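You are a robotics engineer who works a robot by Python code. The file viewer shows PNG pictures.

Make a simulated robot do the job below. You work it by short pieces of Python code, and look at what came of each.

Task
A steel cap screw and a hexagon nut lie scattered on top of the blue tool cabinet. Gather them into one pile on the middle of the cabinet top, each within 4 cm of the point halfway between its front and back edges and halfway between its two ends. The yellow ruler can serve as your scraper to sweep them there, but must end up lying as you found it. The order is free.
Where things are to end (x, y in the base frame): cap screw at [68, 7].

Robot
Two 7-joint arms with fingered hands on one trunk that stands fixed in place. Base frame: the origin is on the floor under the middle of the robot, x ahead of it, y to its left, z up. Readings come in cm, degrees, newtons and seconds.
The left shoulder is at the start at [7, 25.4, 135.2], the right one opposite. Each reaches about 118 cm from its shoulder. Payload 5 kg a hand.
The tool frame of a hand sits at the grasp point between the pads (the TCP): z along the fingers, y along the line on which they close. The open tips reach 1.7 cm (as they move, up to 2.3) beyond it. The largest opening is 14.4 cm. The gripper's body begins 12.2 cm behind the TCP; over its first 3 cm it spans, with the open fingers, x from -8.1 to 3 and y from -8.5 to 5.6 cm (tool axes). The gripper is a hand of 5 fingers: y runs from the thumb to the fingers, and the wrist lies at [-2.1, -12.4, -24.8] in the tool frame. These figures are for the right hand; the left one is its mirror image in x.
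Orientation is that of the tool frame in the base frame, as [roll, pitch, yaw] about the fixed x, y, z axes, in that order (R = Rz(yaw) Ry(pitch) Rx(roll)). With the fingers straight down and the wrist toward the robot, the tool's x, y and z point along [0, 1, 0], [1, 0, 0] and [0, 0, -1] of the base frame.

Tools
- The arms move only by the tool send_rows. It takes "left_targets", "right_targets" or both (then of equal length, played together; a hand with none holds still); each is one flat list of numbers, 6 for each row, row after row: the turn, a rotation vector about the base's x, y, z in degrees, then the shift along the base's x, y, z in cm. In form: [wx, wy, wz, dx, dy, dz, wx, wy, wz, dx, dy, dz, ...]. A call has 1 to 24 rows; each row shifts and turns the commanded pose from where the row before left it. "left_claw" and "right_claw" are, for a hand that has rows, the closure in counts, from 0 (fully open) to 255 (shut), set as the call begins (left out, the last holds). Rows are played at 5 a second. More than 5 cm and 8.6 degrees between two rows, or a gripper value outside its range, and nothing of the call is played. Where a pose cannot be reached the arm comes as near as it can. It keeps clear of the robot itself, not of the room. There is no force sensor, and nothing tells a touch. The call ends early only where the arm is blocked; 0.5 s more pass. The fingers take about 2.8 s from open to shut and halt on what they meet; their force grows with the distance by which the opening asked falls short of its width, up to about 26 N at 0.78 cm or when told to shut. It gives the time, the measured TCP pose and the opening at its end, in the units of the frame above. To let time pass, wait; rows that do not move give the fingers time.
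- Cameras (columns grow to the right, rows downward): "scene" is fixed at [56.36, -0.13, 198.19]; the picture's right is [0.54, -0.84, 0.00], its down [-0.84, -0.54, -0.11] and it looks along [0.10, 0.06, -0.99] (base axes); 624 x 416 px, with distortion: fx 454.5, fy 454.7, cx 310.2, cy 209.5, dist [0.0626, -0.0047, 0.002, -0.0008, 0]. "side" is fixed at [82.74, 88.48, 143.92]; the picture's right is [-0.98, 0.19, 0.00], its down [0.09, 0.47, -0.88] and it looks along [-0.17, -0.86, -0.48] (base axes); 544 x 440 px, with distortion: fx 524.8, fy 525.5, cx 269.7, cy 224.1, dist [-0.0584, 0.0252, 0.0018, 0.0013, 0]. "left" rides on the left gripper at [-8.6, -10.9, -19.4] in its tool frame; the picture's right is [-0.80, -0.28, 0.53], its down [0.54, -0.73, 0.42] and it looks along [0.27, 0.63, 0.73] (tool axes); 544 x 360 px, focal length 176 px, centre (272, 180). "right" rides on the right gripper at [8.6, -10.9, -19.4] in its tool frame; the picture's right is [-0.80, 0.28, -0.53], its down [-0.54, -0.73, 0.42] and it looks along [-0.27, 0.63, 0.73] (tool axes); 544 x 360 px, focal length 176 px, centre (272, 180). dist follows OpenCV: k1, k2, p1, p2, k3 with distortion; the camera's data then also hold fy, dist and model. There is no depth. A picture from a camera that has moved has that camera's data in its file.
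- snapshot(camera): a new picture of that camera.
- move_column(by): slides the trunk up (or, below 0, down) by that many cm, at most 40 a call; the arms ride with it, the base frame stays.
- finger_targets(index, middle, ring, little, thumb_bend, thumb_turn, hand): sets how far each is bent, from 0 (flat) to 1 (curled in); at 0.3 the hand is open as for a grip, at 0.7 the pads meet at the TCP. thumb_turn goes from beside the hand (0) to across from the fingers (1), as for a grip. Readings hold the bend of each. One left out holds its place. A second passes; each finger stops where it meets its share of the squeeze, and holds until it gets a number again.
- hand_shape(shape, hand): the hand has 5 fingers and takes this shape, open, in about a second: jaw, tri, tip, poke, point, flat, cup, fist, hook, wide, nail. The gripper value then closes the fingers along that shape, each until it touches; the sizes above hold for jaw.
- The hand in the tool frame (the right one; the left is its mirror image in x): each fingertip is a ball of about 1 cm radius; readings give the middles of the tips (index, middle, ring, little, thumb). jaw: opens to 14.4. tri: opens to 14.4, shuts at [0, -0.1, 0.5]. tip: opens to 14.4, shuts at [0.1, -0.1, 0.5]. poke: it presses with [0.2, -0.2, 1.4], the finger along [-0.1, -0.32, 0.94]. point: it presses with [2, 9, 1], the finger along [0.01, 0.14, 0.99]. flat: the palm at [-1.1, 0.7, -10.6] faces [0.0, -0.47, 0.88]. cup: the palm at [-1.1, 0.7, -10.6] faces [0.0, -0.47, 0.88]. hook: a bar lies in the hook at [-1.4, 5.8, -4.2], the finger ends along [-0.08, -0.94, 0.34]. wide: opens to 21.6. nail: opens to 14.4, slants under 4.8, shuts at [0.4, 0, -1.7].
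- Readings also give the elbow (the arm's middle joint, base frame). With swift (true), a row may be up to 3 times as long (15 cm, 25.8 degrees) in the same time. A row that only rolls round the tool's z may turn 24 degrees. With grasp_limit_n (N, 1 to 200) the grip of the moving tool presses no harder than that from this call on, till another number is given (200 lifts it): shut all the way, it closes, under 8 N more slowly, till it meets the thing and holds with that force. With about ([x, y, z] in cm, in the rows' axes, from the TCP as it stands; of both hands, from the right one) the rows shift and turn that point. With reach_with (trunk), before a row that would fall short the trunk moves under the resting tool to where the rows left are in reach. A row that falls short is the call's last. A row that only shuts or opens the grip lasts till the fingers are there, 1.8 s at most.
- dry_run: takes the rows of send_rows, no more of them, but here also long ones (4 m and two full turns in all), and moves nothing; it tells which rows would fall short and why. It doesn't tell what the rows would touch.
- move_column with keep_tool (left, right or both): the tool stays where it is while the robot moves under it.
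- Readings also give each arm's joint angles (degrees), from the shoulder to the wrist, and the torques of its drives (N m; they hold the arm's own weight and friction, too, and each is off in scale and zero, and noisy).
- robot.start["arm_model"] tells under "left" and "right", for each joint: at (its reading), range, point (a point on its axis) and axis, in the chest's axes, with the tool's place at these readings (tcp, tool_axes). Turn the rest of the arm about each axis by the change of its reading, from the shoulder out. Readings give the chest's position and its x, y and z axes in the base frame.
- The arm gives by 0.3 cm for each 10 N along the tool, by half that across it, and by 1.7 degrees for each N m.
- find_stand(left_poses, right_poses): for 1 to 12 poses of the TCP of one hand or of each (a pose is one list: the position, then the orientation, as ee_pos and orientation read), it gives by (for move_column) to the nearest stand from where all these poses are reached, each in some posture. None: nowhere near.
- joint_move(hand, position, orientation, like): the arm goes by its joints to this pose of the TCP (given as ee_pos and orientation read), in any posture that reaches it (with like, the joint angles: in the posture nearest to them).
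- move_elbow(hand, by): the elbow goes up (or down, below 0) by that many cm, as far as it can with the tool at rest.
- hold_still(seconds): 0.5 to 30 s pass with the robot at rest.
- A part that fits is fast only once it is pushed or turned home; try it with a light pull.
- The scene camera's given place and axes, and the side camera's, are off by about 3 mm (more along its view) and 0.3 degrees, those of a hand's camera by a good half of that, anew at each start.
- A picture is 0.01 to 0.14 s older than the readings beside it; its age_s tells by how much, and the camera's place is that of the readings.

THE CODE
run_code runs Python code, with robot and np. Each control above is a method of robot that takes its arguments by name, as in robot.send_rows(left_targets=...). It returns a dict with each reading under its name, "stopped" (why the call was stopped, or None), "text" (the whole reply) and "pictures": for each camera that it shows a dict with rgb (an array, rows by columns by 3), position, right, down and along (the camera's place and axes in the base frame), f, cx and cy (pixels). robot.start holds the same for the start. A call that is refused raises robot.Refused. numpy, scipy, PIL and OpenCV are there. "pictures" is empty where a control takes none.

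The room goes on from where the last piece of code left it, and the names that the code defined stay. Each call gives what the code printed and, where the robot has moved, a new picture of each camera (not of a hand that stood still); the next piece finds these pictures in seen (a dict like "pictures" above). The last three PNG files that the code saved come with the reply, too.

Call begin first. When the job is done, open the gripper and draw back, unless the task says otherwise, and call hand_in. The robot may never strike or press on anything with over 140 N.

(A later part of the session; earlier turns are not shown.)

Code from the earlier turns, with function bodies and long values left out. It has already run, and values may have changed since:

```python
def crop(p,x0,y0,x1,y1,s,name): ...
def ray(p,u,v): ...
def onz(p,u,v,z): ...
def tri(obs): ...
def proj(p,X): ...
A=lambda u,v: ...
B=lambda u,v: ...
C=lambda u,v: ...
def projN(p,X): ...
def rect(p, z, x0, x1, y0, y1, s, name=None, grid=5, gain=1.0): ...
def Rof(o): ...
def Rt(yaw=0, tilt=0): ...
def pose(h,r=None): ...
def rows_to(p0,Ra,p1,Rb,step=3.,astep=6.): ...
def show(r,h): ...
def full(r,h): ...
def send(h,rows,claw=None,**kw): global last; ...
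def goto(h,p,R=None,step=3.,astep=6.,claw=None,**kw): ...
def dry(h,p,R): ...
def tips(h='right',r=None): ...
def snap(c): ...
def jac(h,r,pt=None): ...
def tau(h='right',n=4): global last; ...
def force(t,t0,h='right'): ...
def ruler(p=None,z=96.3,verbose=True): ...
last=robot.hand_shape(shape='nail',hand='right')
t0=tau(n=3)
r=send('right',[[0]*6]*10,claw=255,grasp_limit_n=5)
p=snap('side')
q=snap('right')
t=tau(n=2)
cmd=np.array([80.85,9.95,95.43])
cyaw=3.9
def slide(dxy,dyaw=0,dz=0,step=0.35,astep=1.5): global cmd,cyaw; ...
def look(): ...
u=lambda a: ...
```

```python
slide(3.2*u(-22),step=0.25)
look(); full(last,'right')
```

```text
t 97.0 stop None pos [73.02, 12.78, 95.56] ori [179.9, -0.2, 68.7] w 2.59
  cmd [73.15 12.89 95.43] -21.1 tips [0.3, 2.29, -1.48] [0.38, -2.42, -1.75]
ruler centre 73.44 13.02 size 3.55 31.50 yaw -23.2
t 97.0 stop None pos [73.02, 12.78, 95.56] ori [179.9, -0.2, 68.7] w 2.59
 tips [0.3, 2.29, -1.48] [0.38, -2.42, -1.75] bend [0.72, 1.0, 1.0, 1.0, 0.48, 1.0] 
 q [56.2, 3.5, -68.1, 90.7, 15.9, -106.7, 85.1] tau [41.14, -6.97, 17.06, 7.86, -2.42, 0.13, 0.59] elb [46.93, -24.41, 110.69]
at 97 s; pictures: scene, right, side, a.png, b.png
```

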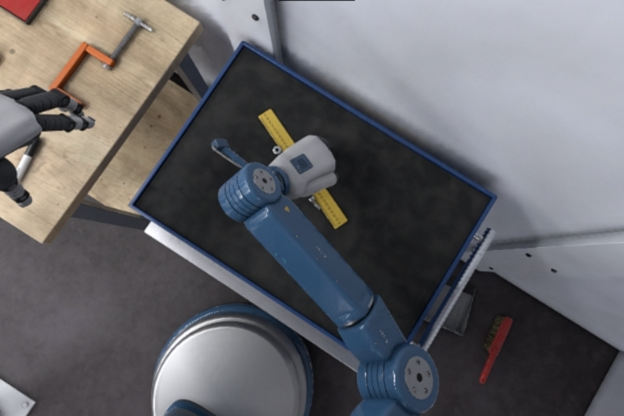

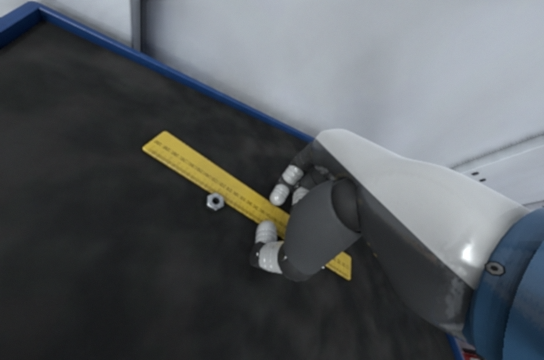

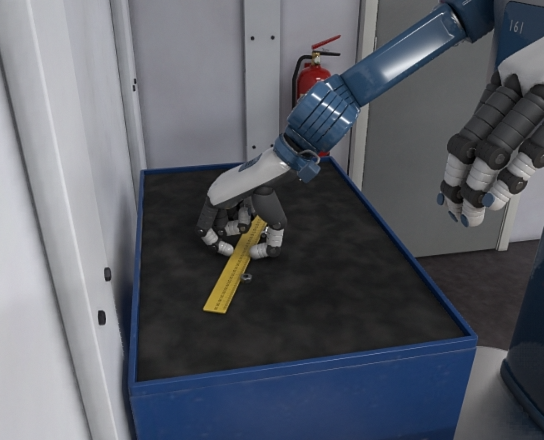

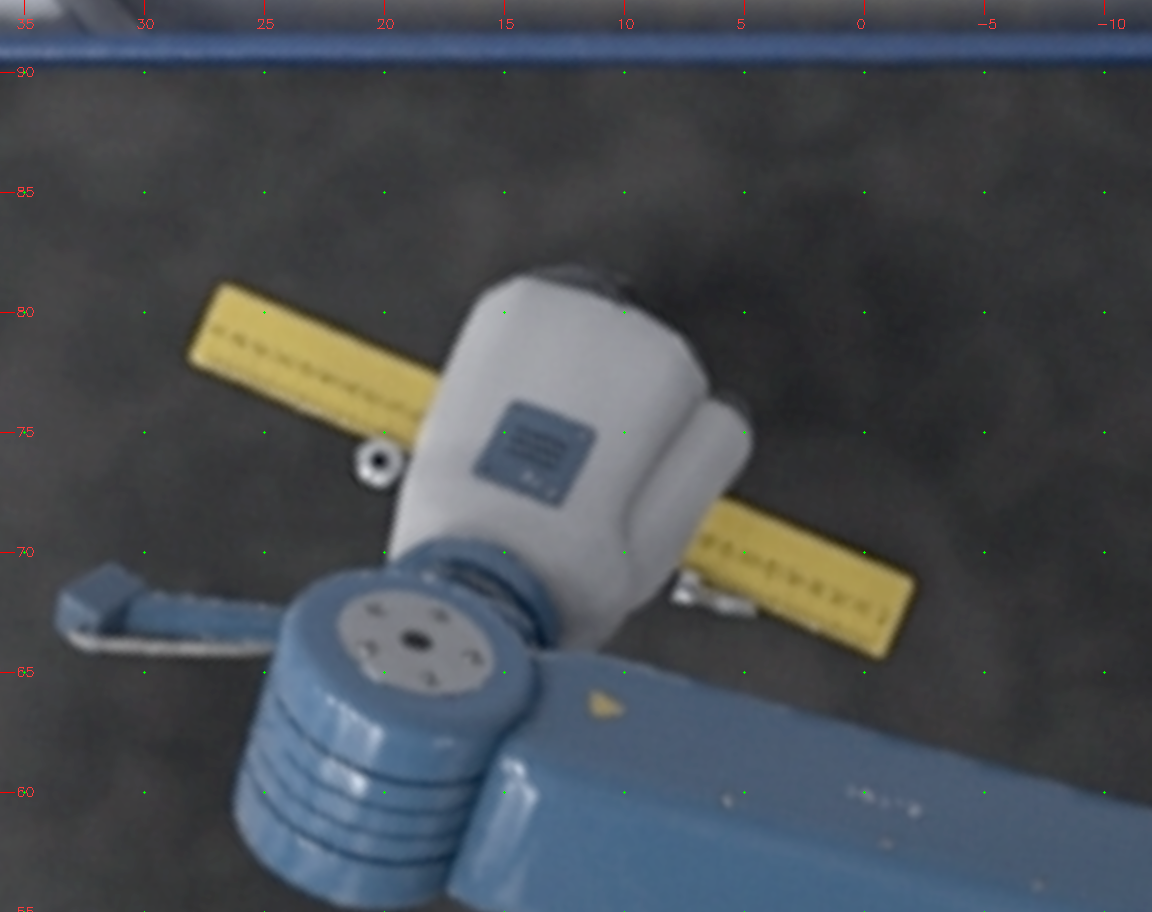

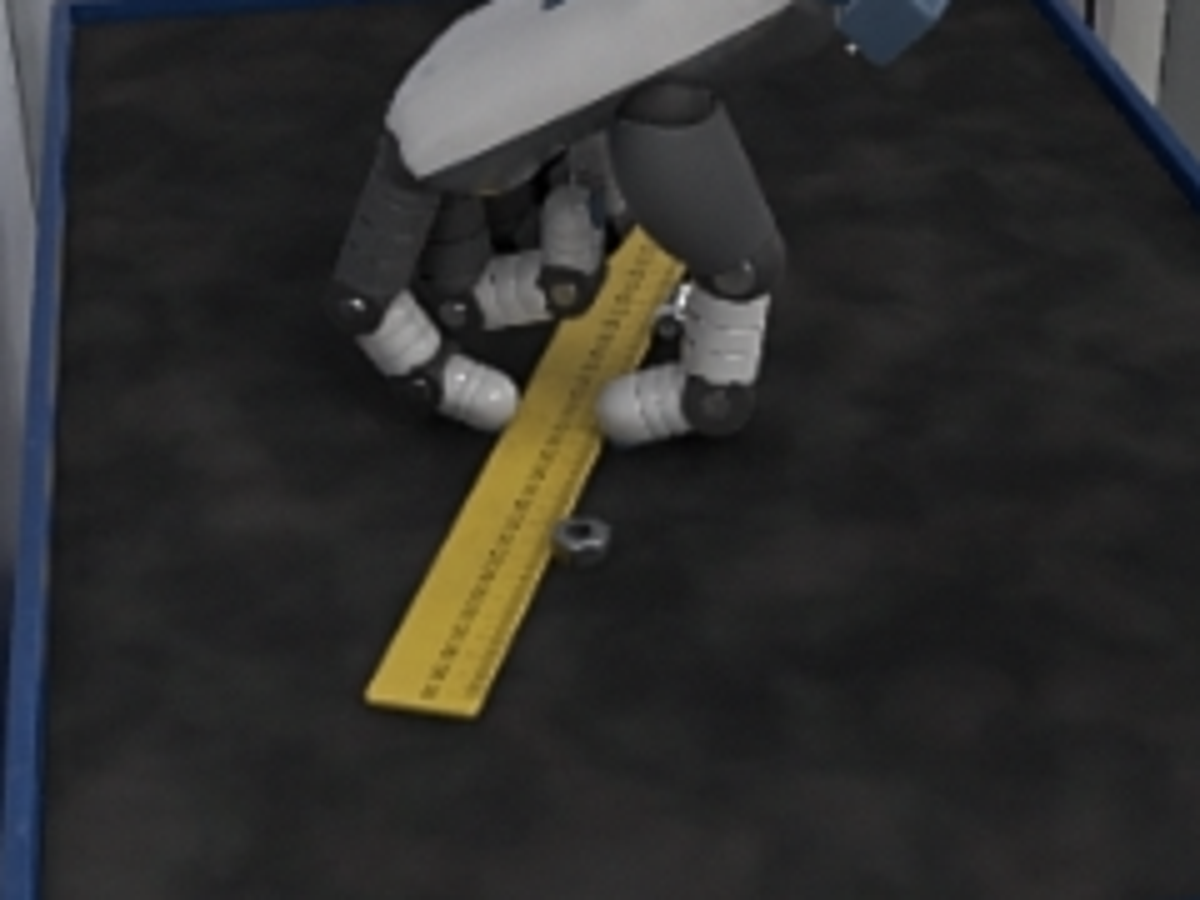

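```python
nv=lambda a:np.array([np.cos(np.radians(a)),np.sin(np.radians(a))])
lv=lambda a:np.array([-np.sin(np.radians(a)),np.cos(np.radians(a))])
def corners(c,a): return np.array([c+i*1.77*nv(a)+j*15.75*lv(a) for i in(-1,1) for j in(-1,1)])
def rel_rows(path):
    return [[0,0,b[2]-a[2],b[0]-a[0],b[1]-a[1],0] for a,b in zip(path[:-1],path[1:])]
def check(path):
    C=np.vstack([corners(np.array(p[:2]),p[2]) for p in path]); print('ruler extent',C.min(0),C.max(0))
nut=np.array([73.7,20.2]); c0=np.array([73.44,13.02]); a0=-23.2
d0=(c0-nut)@nv(a0); s0=-(c0-nut)@lv(a0); print(d0,s0)
path1=[(*c0,a0)]
for t in np.linspace(0,1,5)[1:]: path1.append((*(nut+(d0+1.2*t)*nv(a0)-s0*lv(a0)),a0))
for t in np.linspace(0,1,21)[1:]:
    a=a0+(20-a0)*t; path1.append((*(nut+(d0+1.2)*nv(a)-(s0+(5.5-s0)*t)*lv(a)),a))
path2=[path1[-1]]; a=20; N=nut+1.2*nv(20)
for i in range(19):
    N=N-0.3*nv(a); path2.append((*(N+d0*nv(a)-5.5*lv(a)),a))
print(N)
for i in range(34):
    a+=2; N=N-4*np.radians(2)*nv(a-1); path2.append((*(N+d0*nv(a)-5.5*lv(a)),a))
print(N,a)
path3=[path2[-1]]
for i in range(22):
    N=N-0.3*nv(a); path3.append((*(N+d0*nv(a)-5.5*lv(a)),a))
print(N)
for p in (path1,path2,path3): check(p)
allp=path1+path2[1:]+path3[1:]; sub=allp[::5]+[allp[-1]]
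print(robot.dry_run(right_targets=[float(v) for row in rel_rows(sub) for v in row])['text'])
r=send('right',rel_rows(path1)); full(r,'right'); print(path1[-1]); look()
```

```text
2.5895277226566633 6.701816632346232
[69.47 18.66]
[66.84 15.04] 88
[66.61  8.45]
ruler extent [65.61 -2.73] [86.19 31.73]
ruler extent [56.63 -1.03] [88.63 31.73]
ruler extent [56.4   8.52] [88.23 19.76]
every row is in reach
right fingertips at the last pose, as now bent (base frame): [[71.6, 13.0, 97.0], [73.1, 10.3, 103.6], [75.5, 10.0, 104.6], [77.1, 9.9, 105.3], [71.5, 8.2, 97.2]]
t 102.3 stop None pos [78.88, 16.1, 95.7] ori [179.7, 0.2, 111.9] w 2.73
 tips [0.37, 2.42, -1.66] [0.27, -2.56, -1.78] bend [0.72, 1.0, 1.0, 1.0, 0.48, 1.0] 
 q [61.3, 8.8, -69.3, 85.1, 32.6, -75.3, 46.9] tau [45.38, -4.46, 19.28, 6.69, -2.05, 1.58, 0.41] elb [48.5, -28.94, 113.84]
(np.float64(79.14210202553528), np.float64(16.32778540051713), np.float64(20.000000000000004))
ruler centre 79.24 15.64 size 3.61 31.48 yaw 19.3
at 102 s; pictures: scene, right, side, a.png, b.png
```

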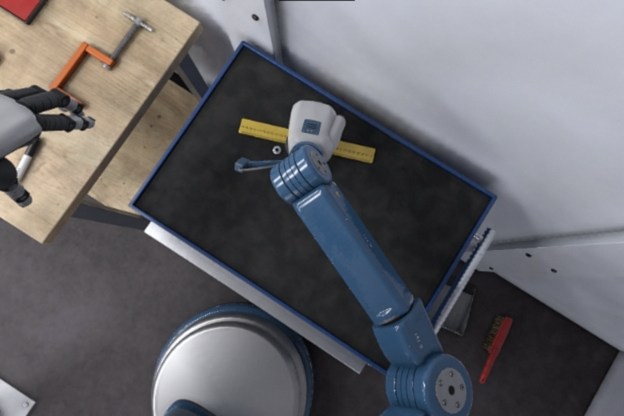

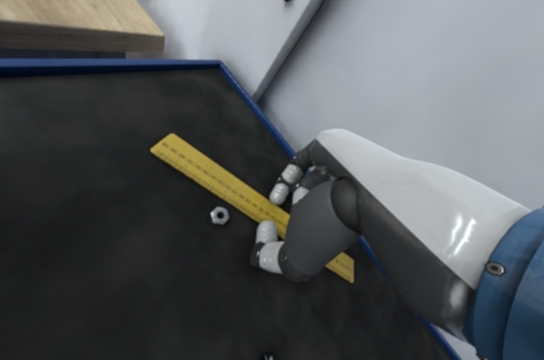

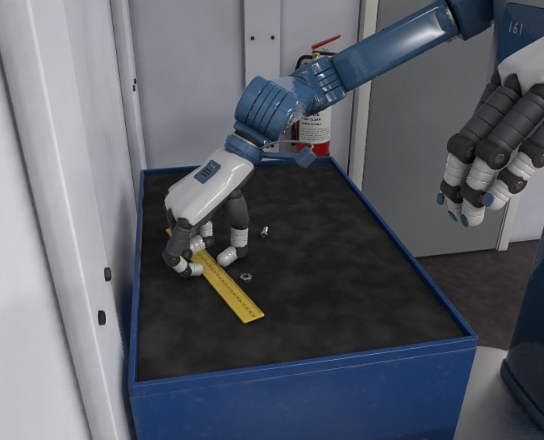

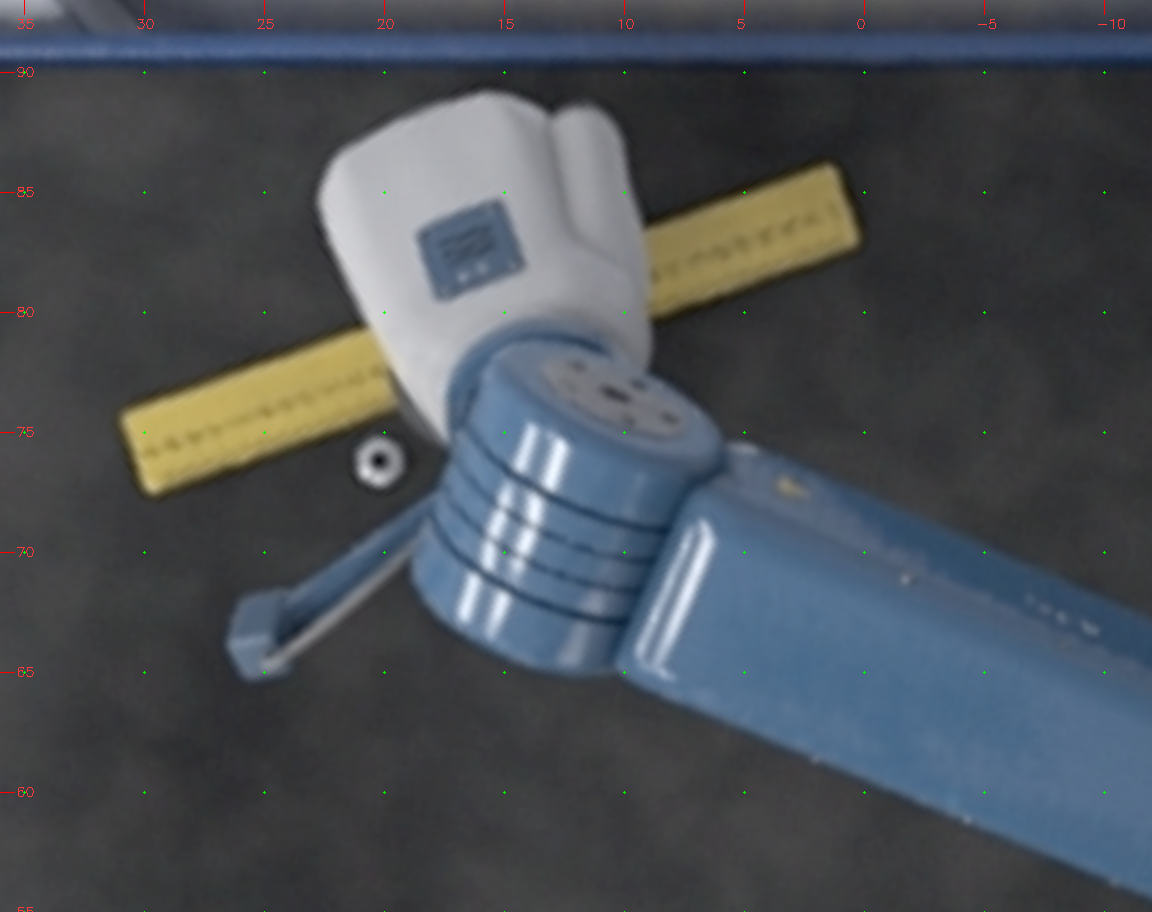

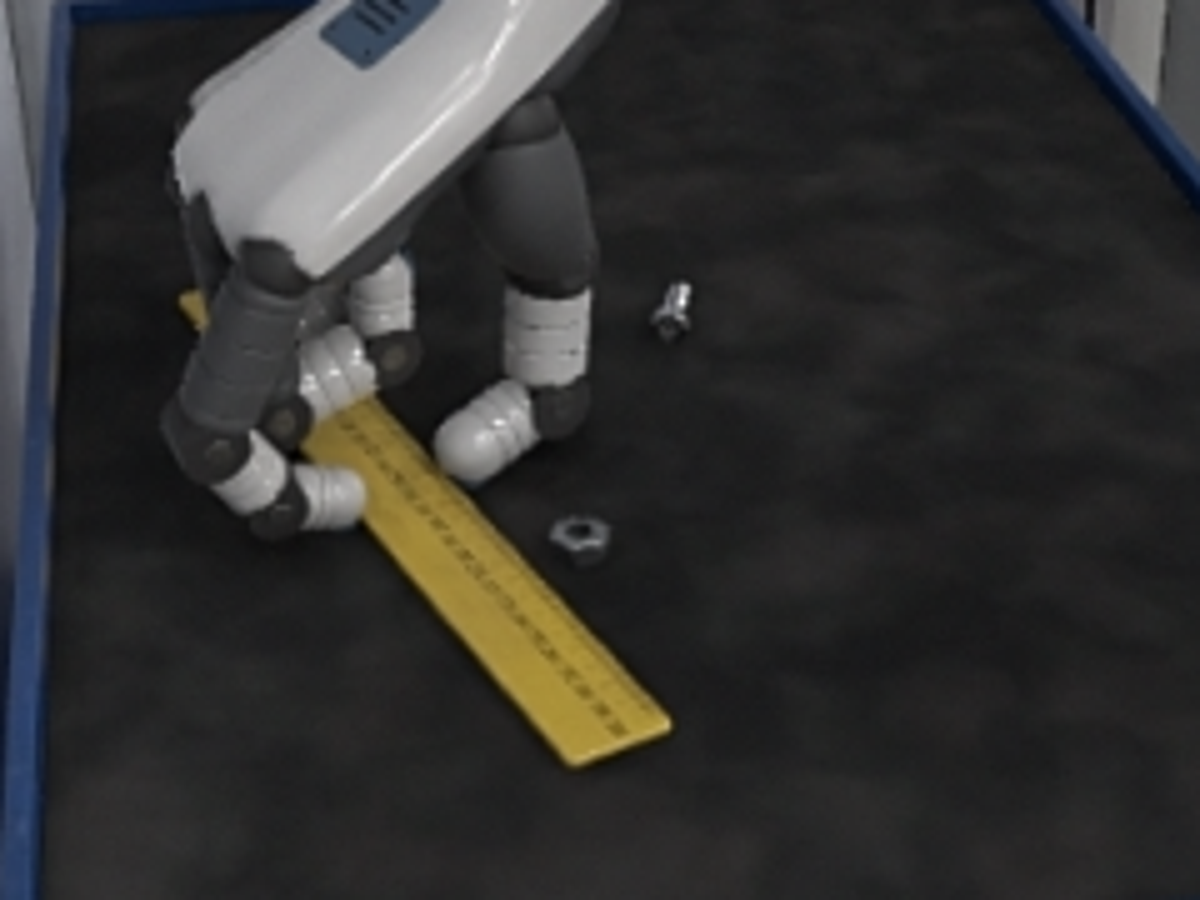

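```python
r=send('right',[[0,0,0,*(0.2*lv(20)),-0.04]]*3); show(r,'right')
R2=rel_rows(path2)
r=send('right',R2[:24]); show(r,'right'); print(r['right_fingertips'][0],r['right_fingertips'][4],path2[24]); look()
```

```text
t 103.2 stop None pos [78.62, 16.66, 95.51] ori [179.6, 0.1, 111.9] w 2.75
t 108.4 stop None pos [73.43, 15.25, 95.43] ori [-180.0, -0.1, 122.2] w 2.75
[0.37, 2.42, -1.66] [0.27, -2.56, -1.78] (np.float64(73.832028487973), np.float64(14.897849666799159), 30)
ruler centre 73.72 14.90 size 3.53 31.23 yaw 29.5
at 108 s; pictures: scene, right, side, a.png, b.png
```

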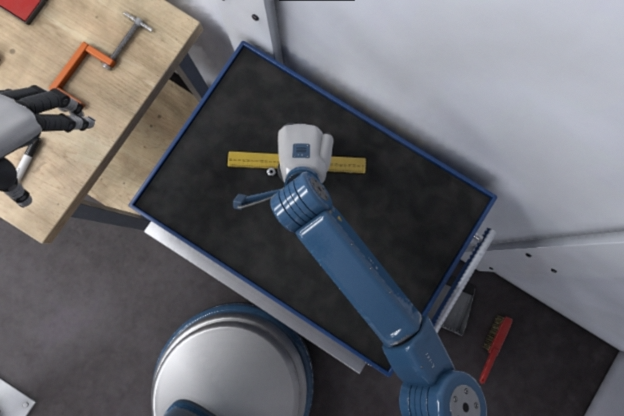

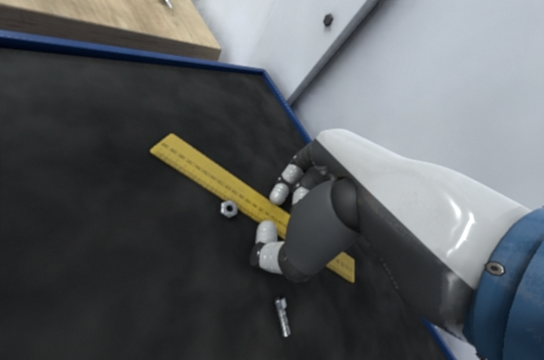

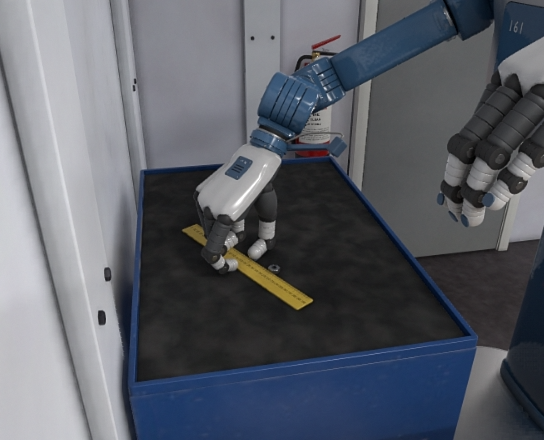

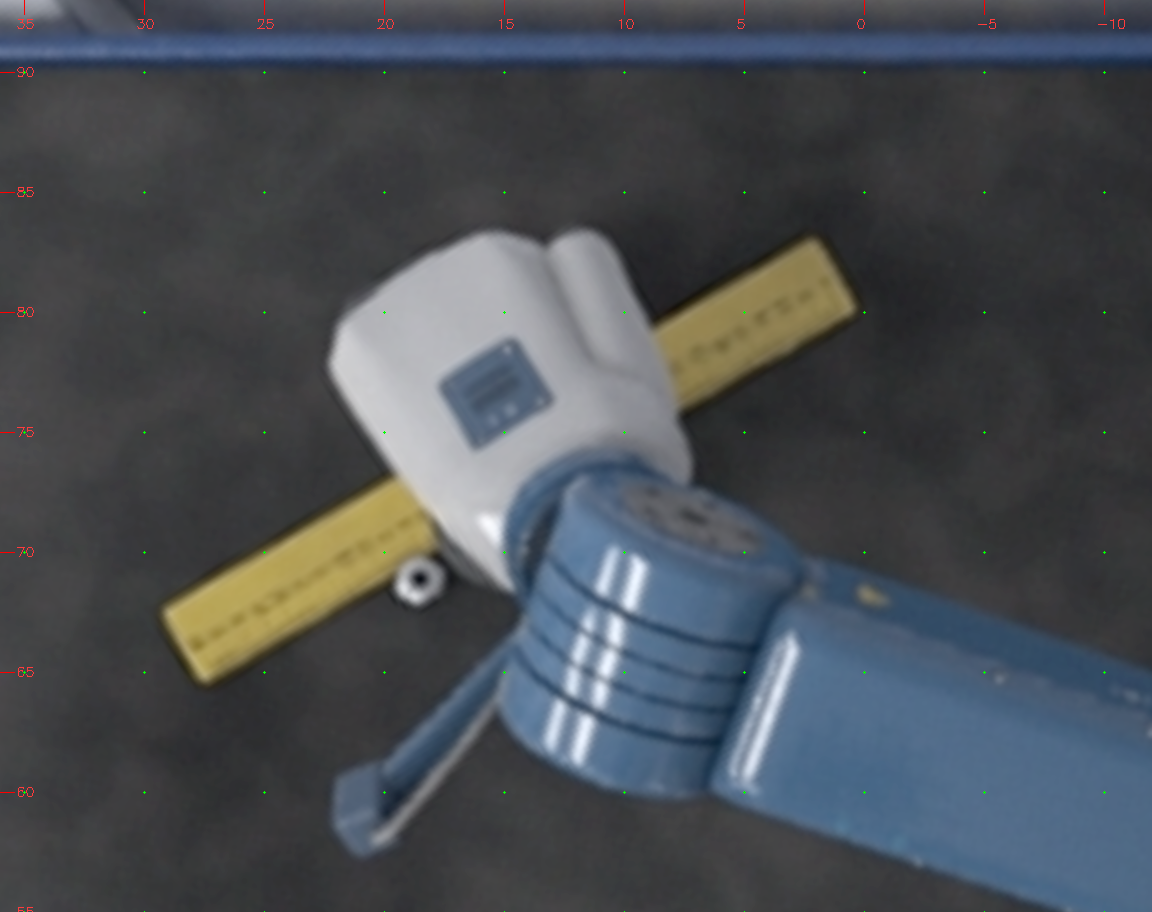

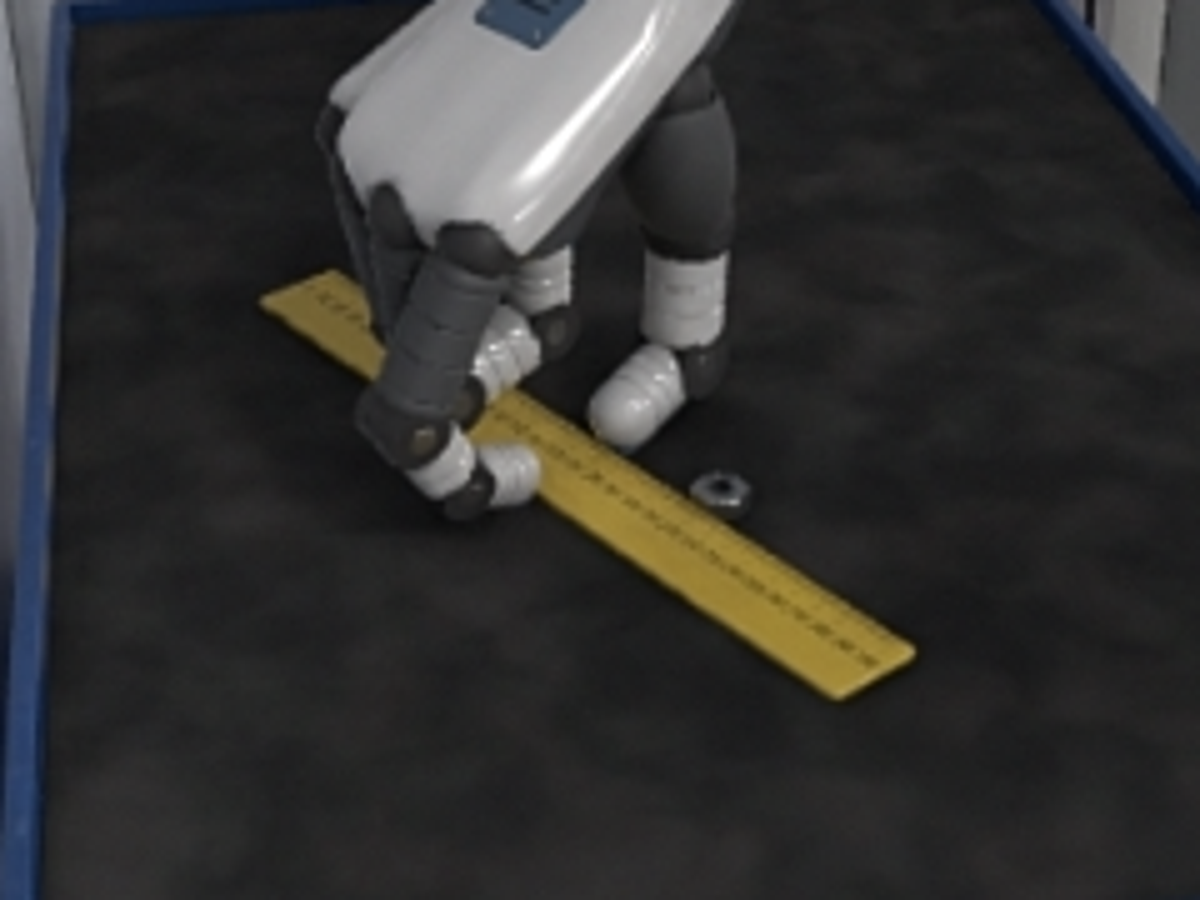

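```python
r=send('right',R2[24:38]); show(r,'right'); print(path2[38]); c,a,_=ruler(); print(corners(c,a).max(0))
if corners(c,a).max(0)[0]<89.2:
    r=send('right',R2[38:]); show(r,'right'); print(path2[-1])
full(last,'right'); look()
```

```text
t 111.7 stop None pos [73.08, 16.5, 95.4] ori [179.8, -0.1, 150.1] w 2.75
(np.float64(73.48367378256394), np.float64(16.303220811658484), 58)
ruler centre 73.64 16.36 size 3.47 31.45 yaw 57.5
[87.88 26.31]
t 115.6 stop None pos [71.9, 17.78, 95.4] ori [-179.9, -0.1, 179.8] w 2.69
(np.float64(72.42878973206037), np.float64(17.437556128810364), 88)
t 115.6 stop None pos [71.9, 17.78, 95.4] ori [-179.9, -0.1, 179.8] w 2.69
 tips [0.31, 2.3, -1.6] [0.39, -2.61, -1.71] bend [0.72, 1.0, 1.0, 1.0, 0.48, 1.0] 
 q [64.7, 10.7, -69.8, 77.7, 80.9, -65.9, -32.0] tau [45.01, -3.52, 18.71, 6.71, 0.93, 1.56, 0.53] elb [49.71, -30.86, 116.14]
ruler centre 72.55 17.65 size 3.47 31.50 yaw 85.2
at 116 s; pictures: scene, right, side, a.png, b.png
```

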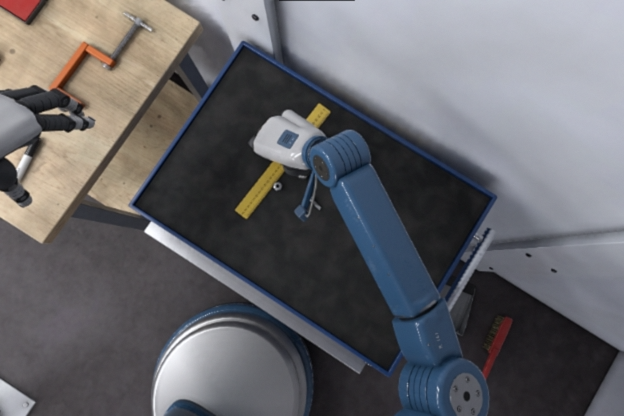

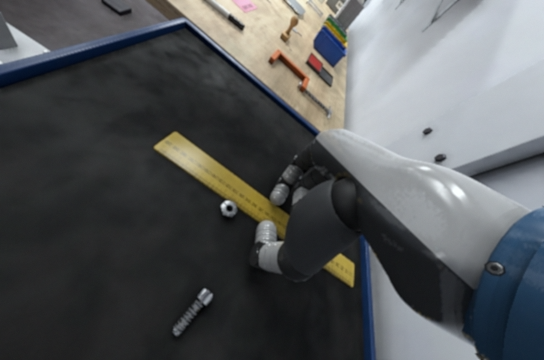

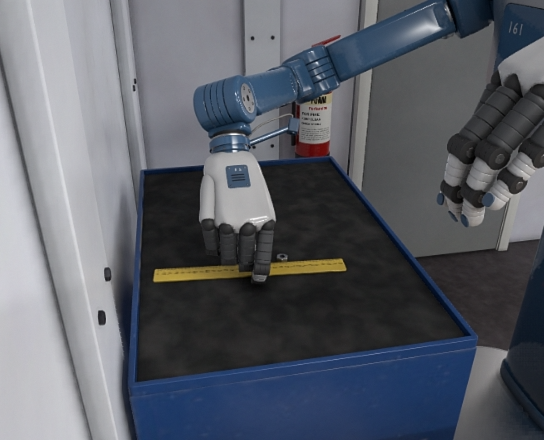

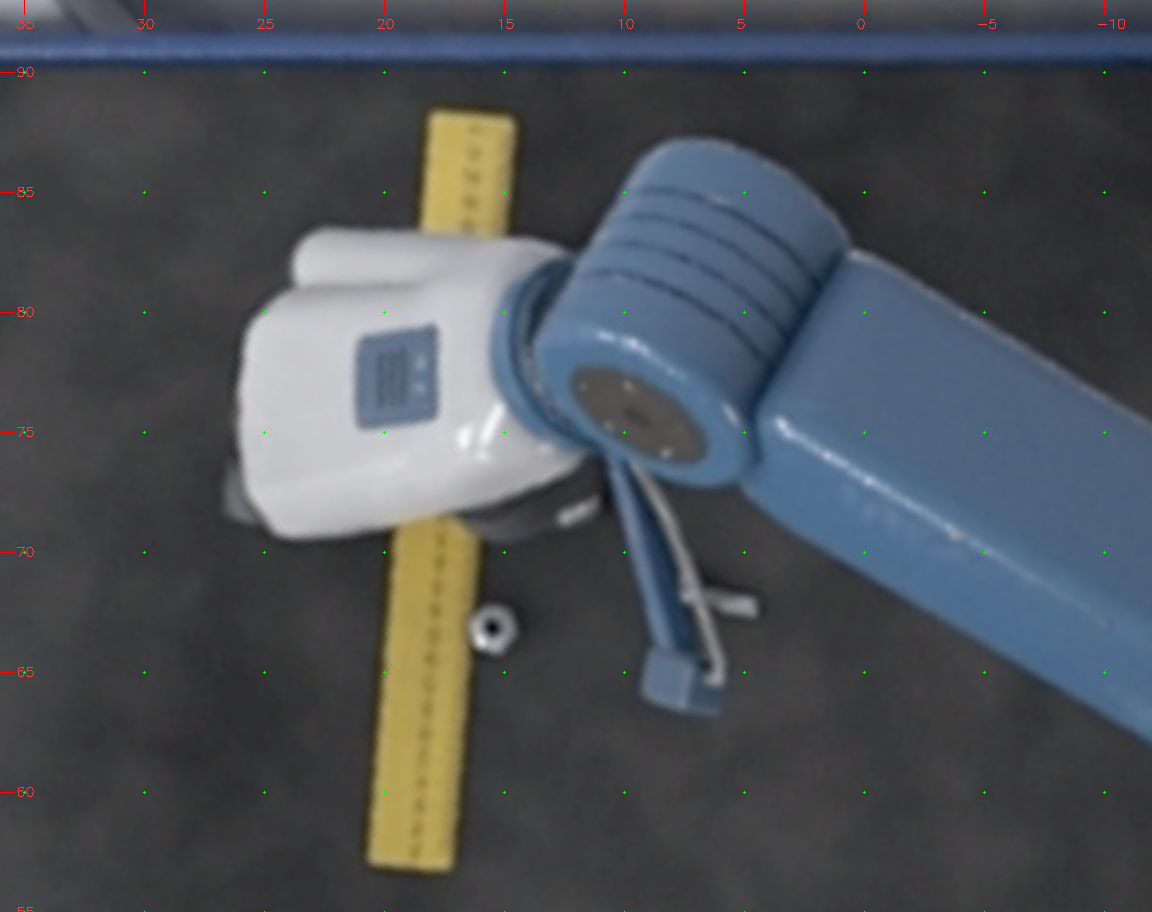

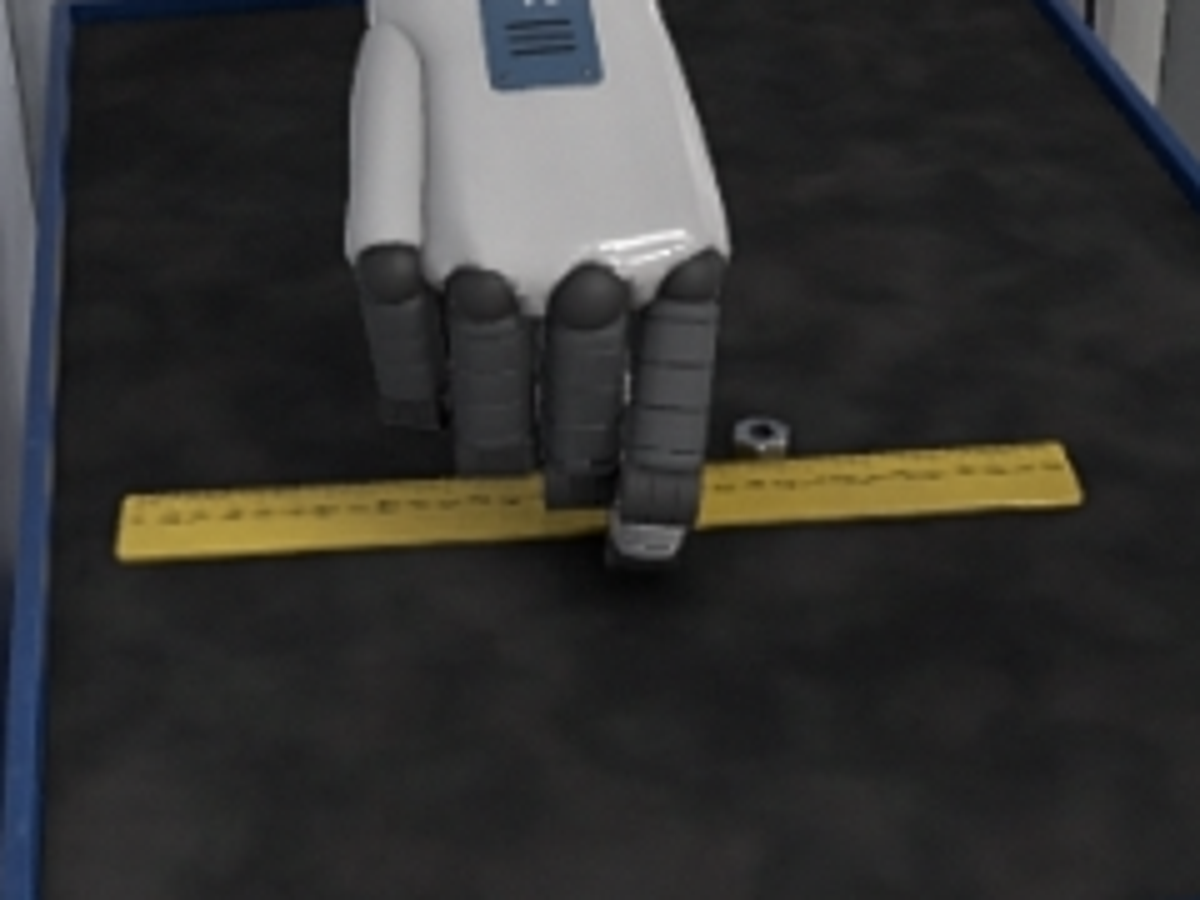

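```python
r=send('right',[[0,0,0,0.005,-0.28,0]]*22); full(r,'right'); look()
q=snap('right'); rect(q,96.6,60,78,-2,18,45,'c.png',grid=2,gain=1.3)
```

```text
t 120.5 stop None pos [72.14, 11.86, 95.5] ori [-179.9, -0.1, 179.8] w 2.68
 tips [0.31, 2.3, -1.6] [0.31, -2.59, -1.69] bend [0.72, 1.0, 1.0, 1.0, 0.48, 1.0] 
 q [63.3, 16.8, -68.0, 82.1, 82.4, -67.3, -34.2] tau [43.36, 0.33, 18.66, 5.75, 0.78, 0.97, 0.37] elb [48.43, -35.75, 115.7]
ruler centre 72.83 11.63 size 3.49 31.54 yaw 87.2
at 120 s; pictures: scene, right, side, a.png, b.png, c.png
```

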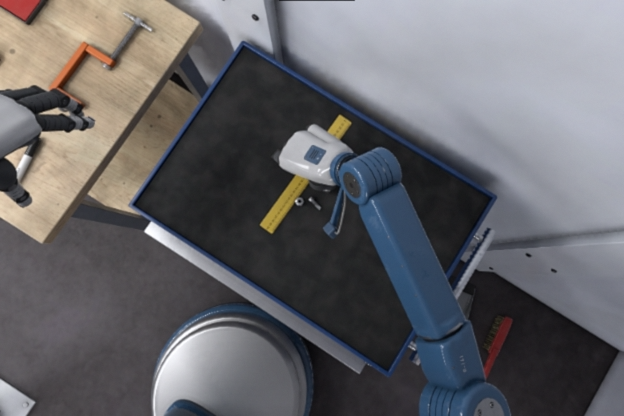

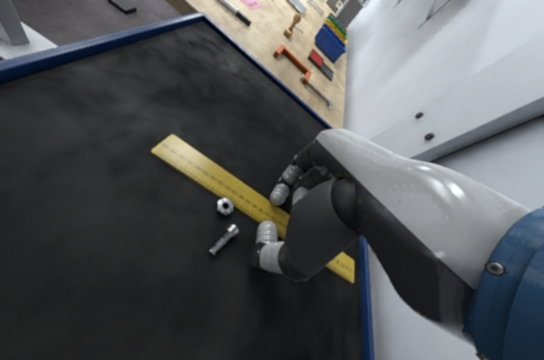

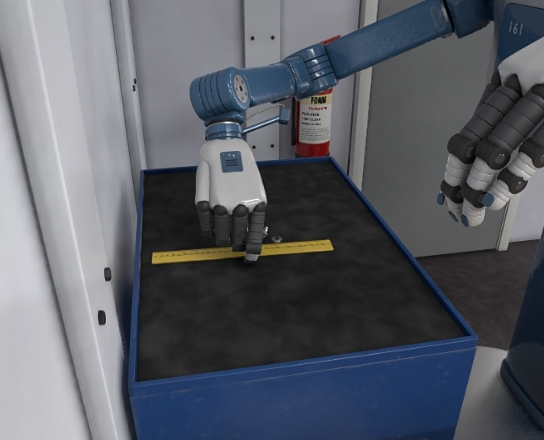

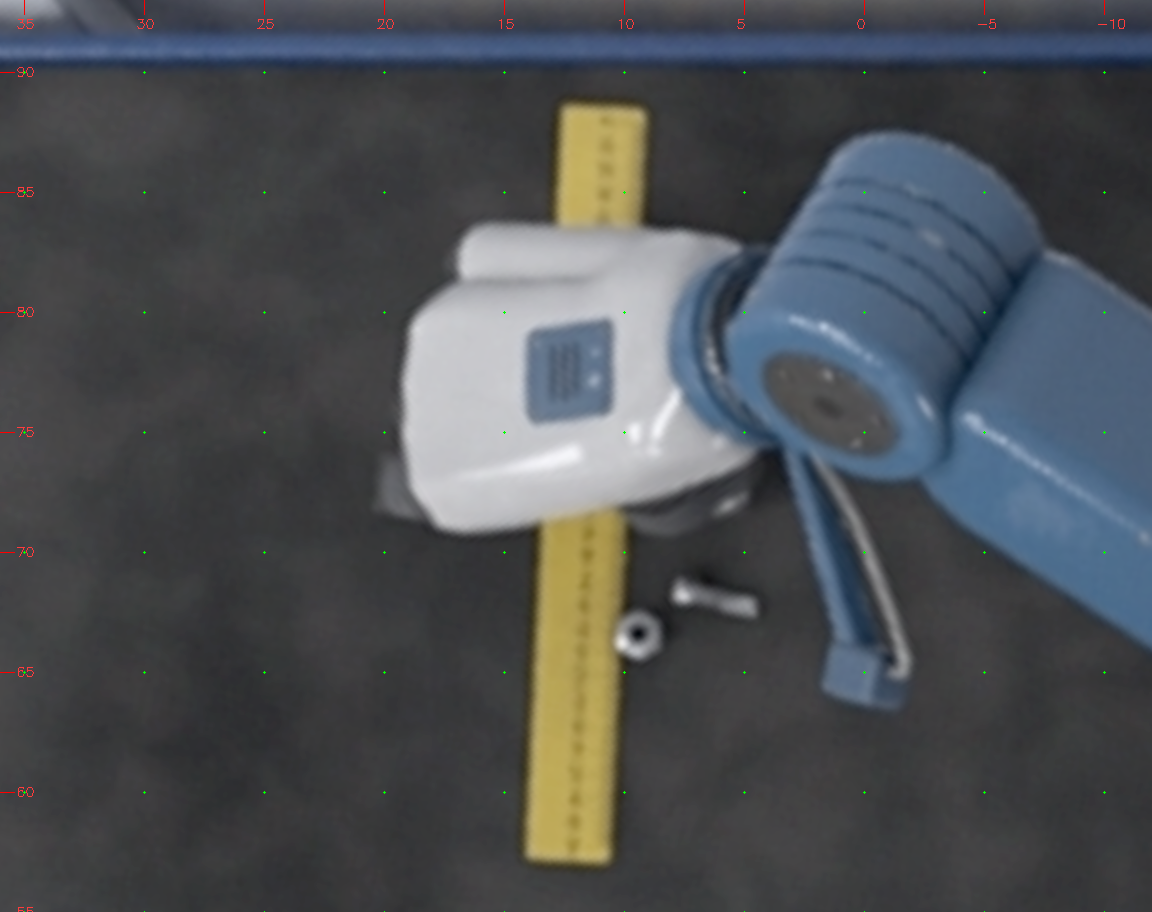

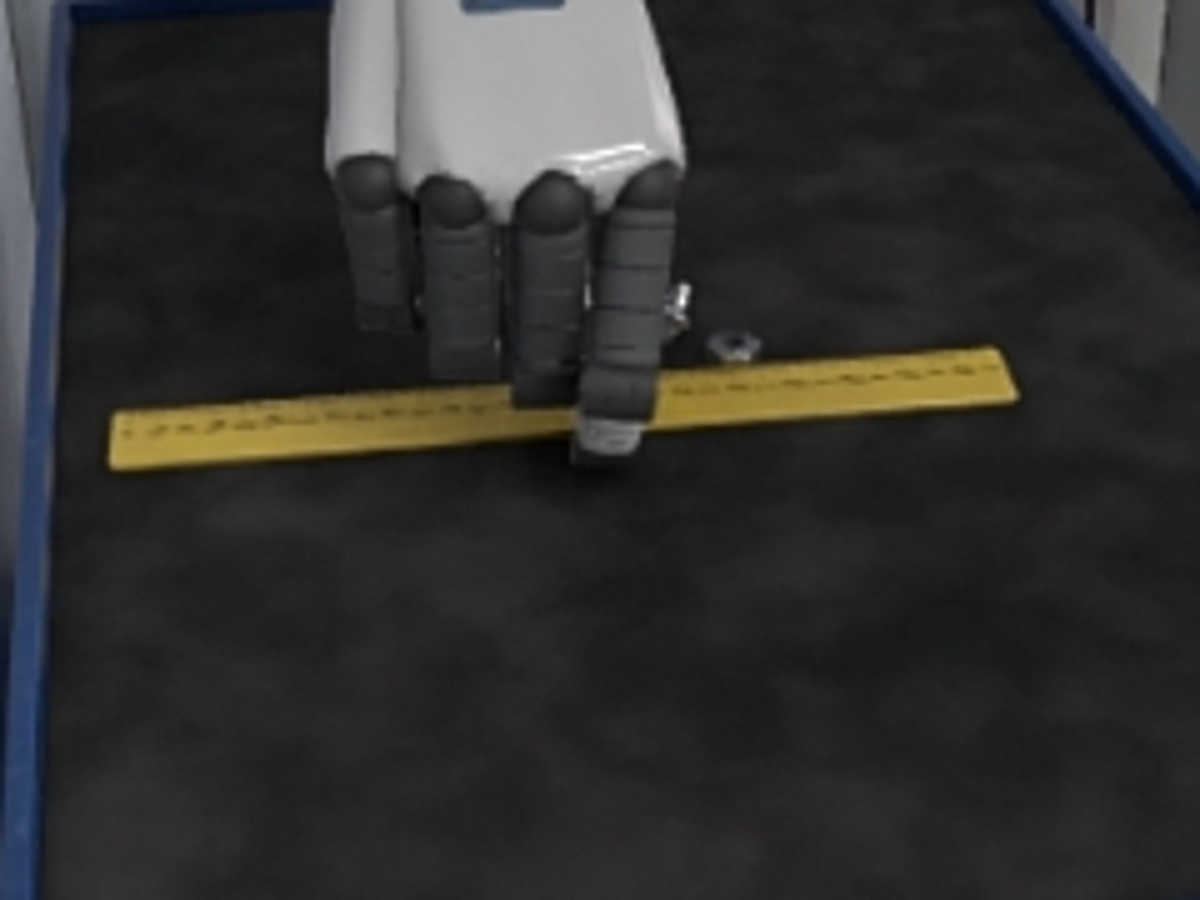

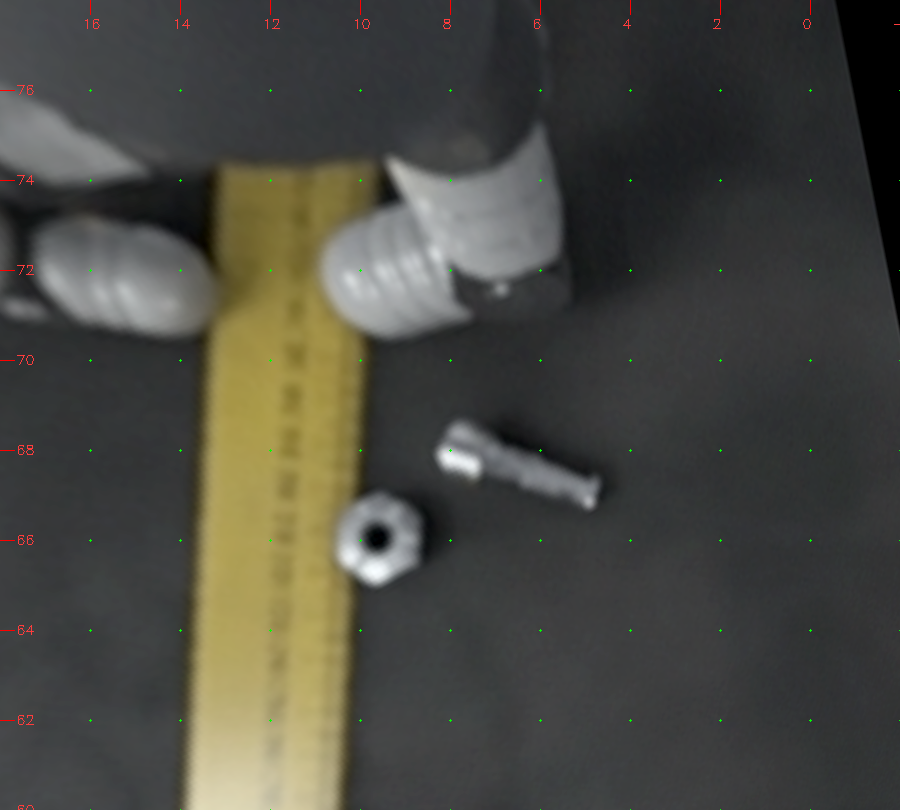

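```python
r=send('right',[[0,0,0,0.04,-0.2,0]]*8); show(r,'right')
q=snap('right'); rect(q,96.6,60,78,-2,18,45,'c.png',grid=2,gain=1.3)
r=send('right',[[0,0,0,-0.04,0.4,0]]*8+[[0,0,0,-0.1,0.7,0]]*8); full(r,'right'); look()
```

```text
t 122.5 stop None pos [72.51, 10.08, 95.53] ori [-179.9, -0.1, 179.8] w 2.68
t 126.1 stop None pos [71.44, 18.83, 95.44] ori [-179.8, -0.1, 179.8] w 2.72
 tips [0.31, 2.3, -1.6] [0.35, -2.58, -1.79] bend [0.72, 1.0, 1.0, 1.0, 0.48, 1.0] 
 q [64.4, 9.8, -70.2, 77.6, 80.1, -65.7, -31.2] tau [45.29, -2.77, 19.0, 6.8, 0.89, 1.82, 0.42] elb [49.97, -30.14, 116.39]
ruler centre 72.06 18.76 size 3.49 31.51 yaw 87.7
at 126 s; pictures: scene, right, side, c.png, a.png, b.png
```

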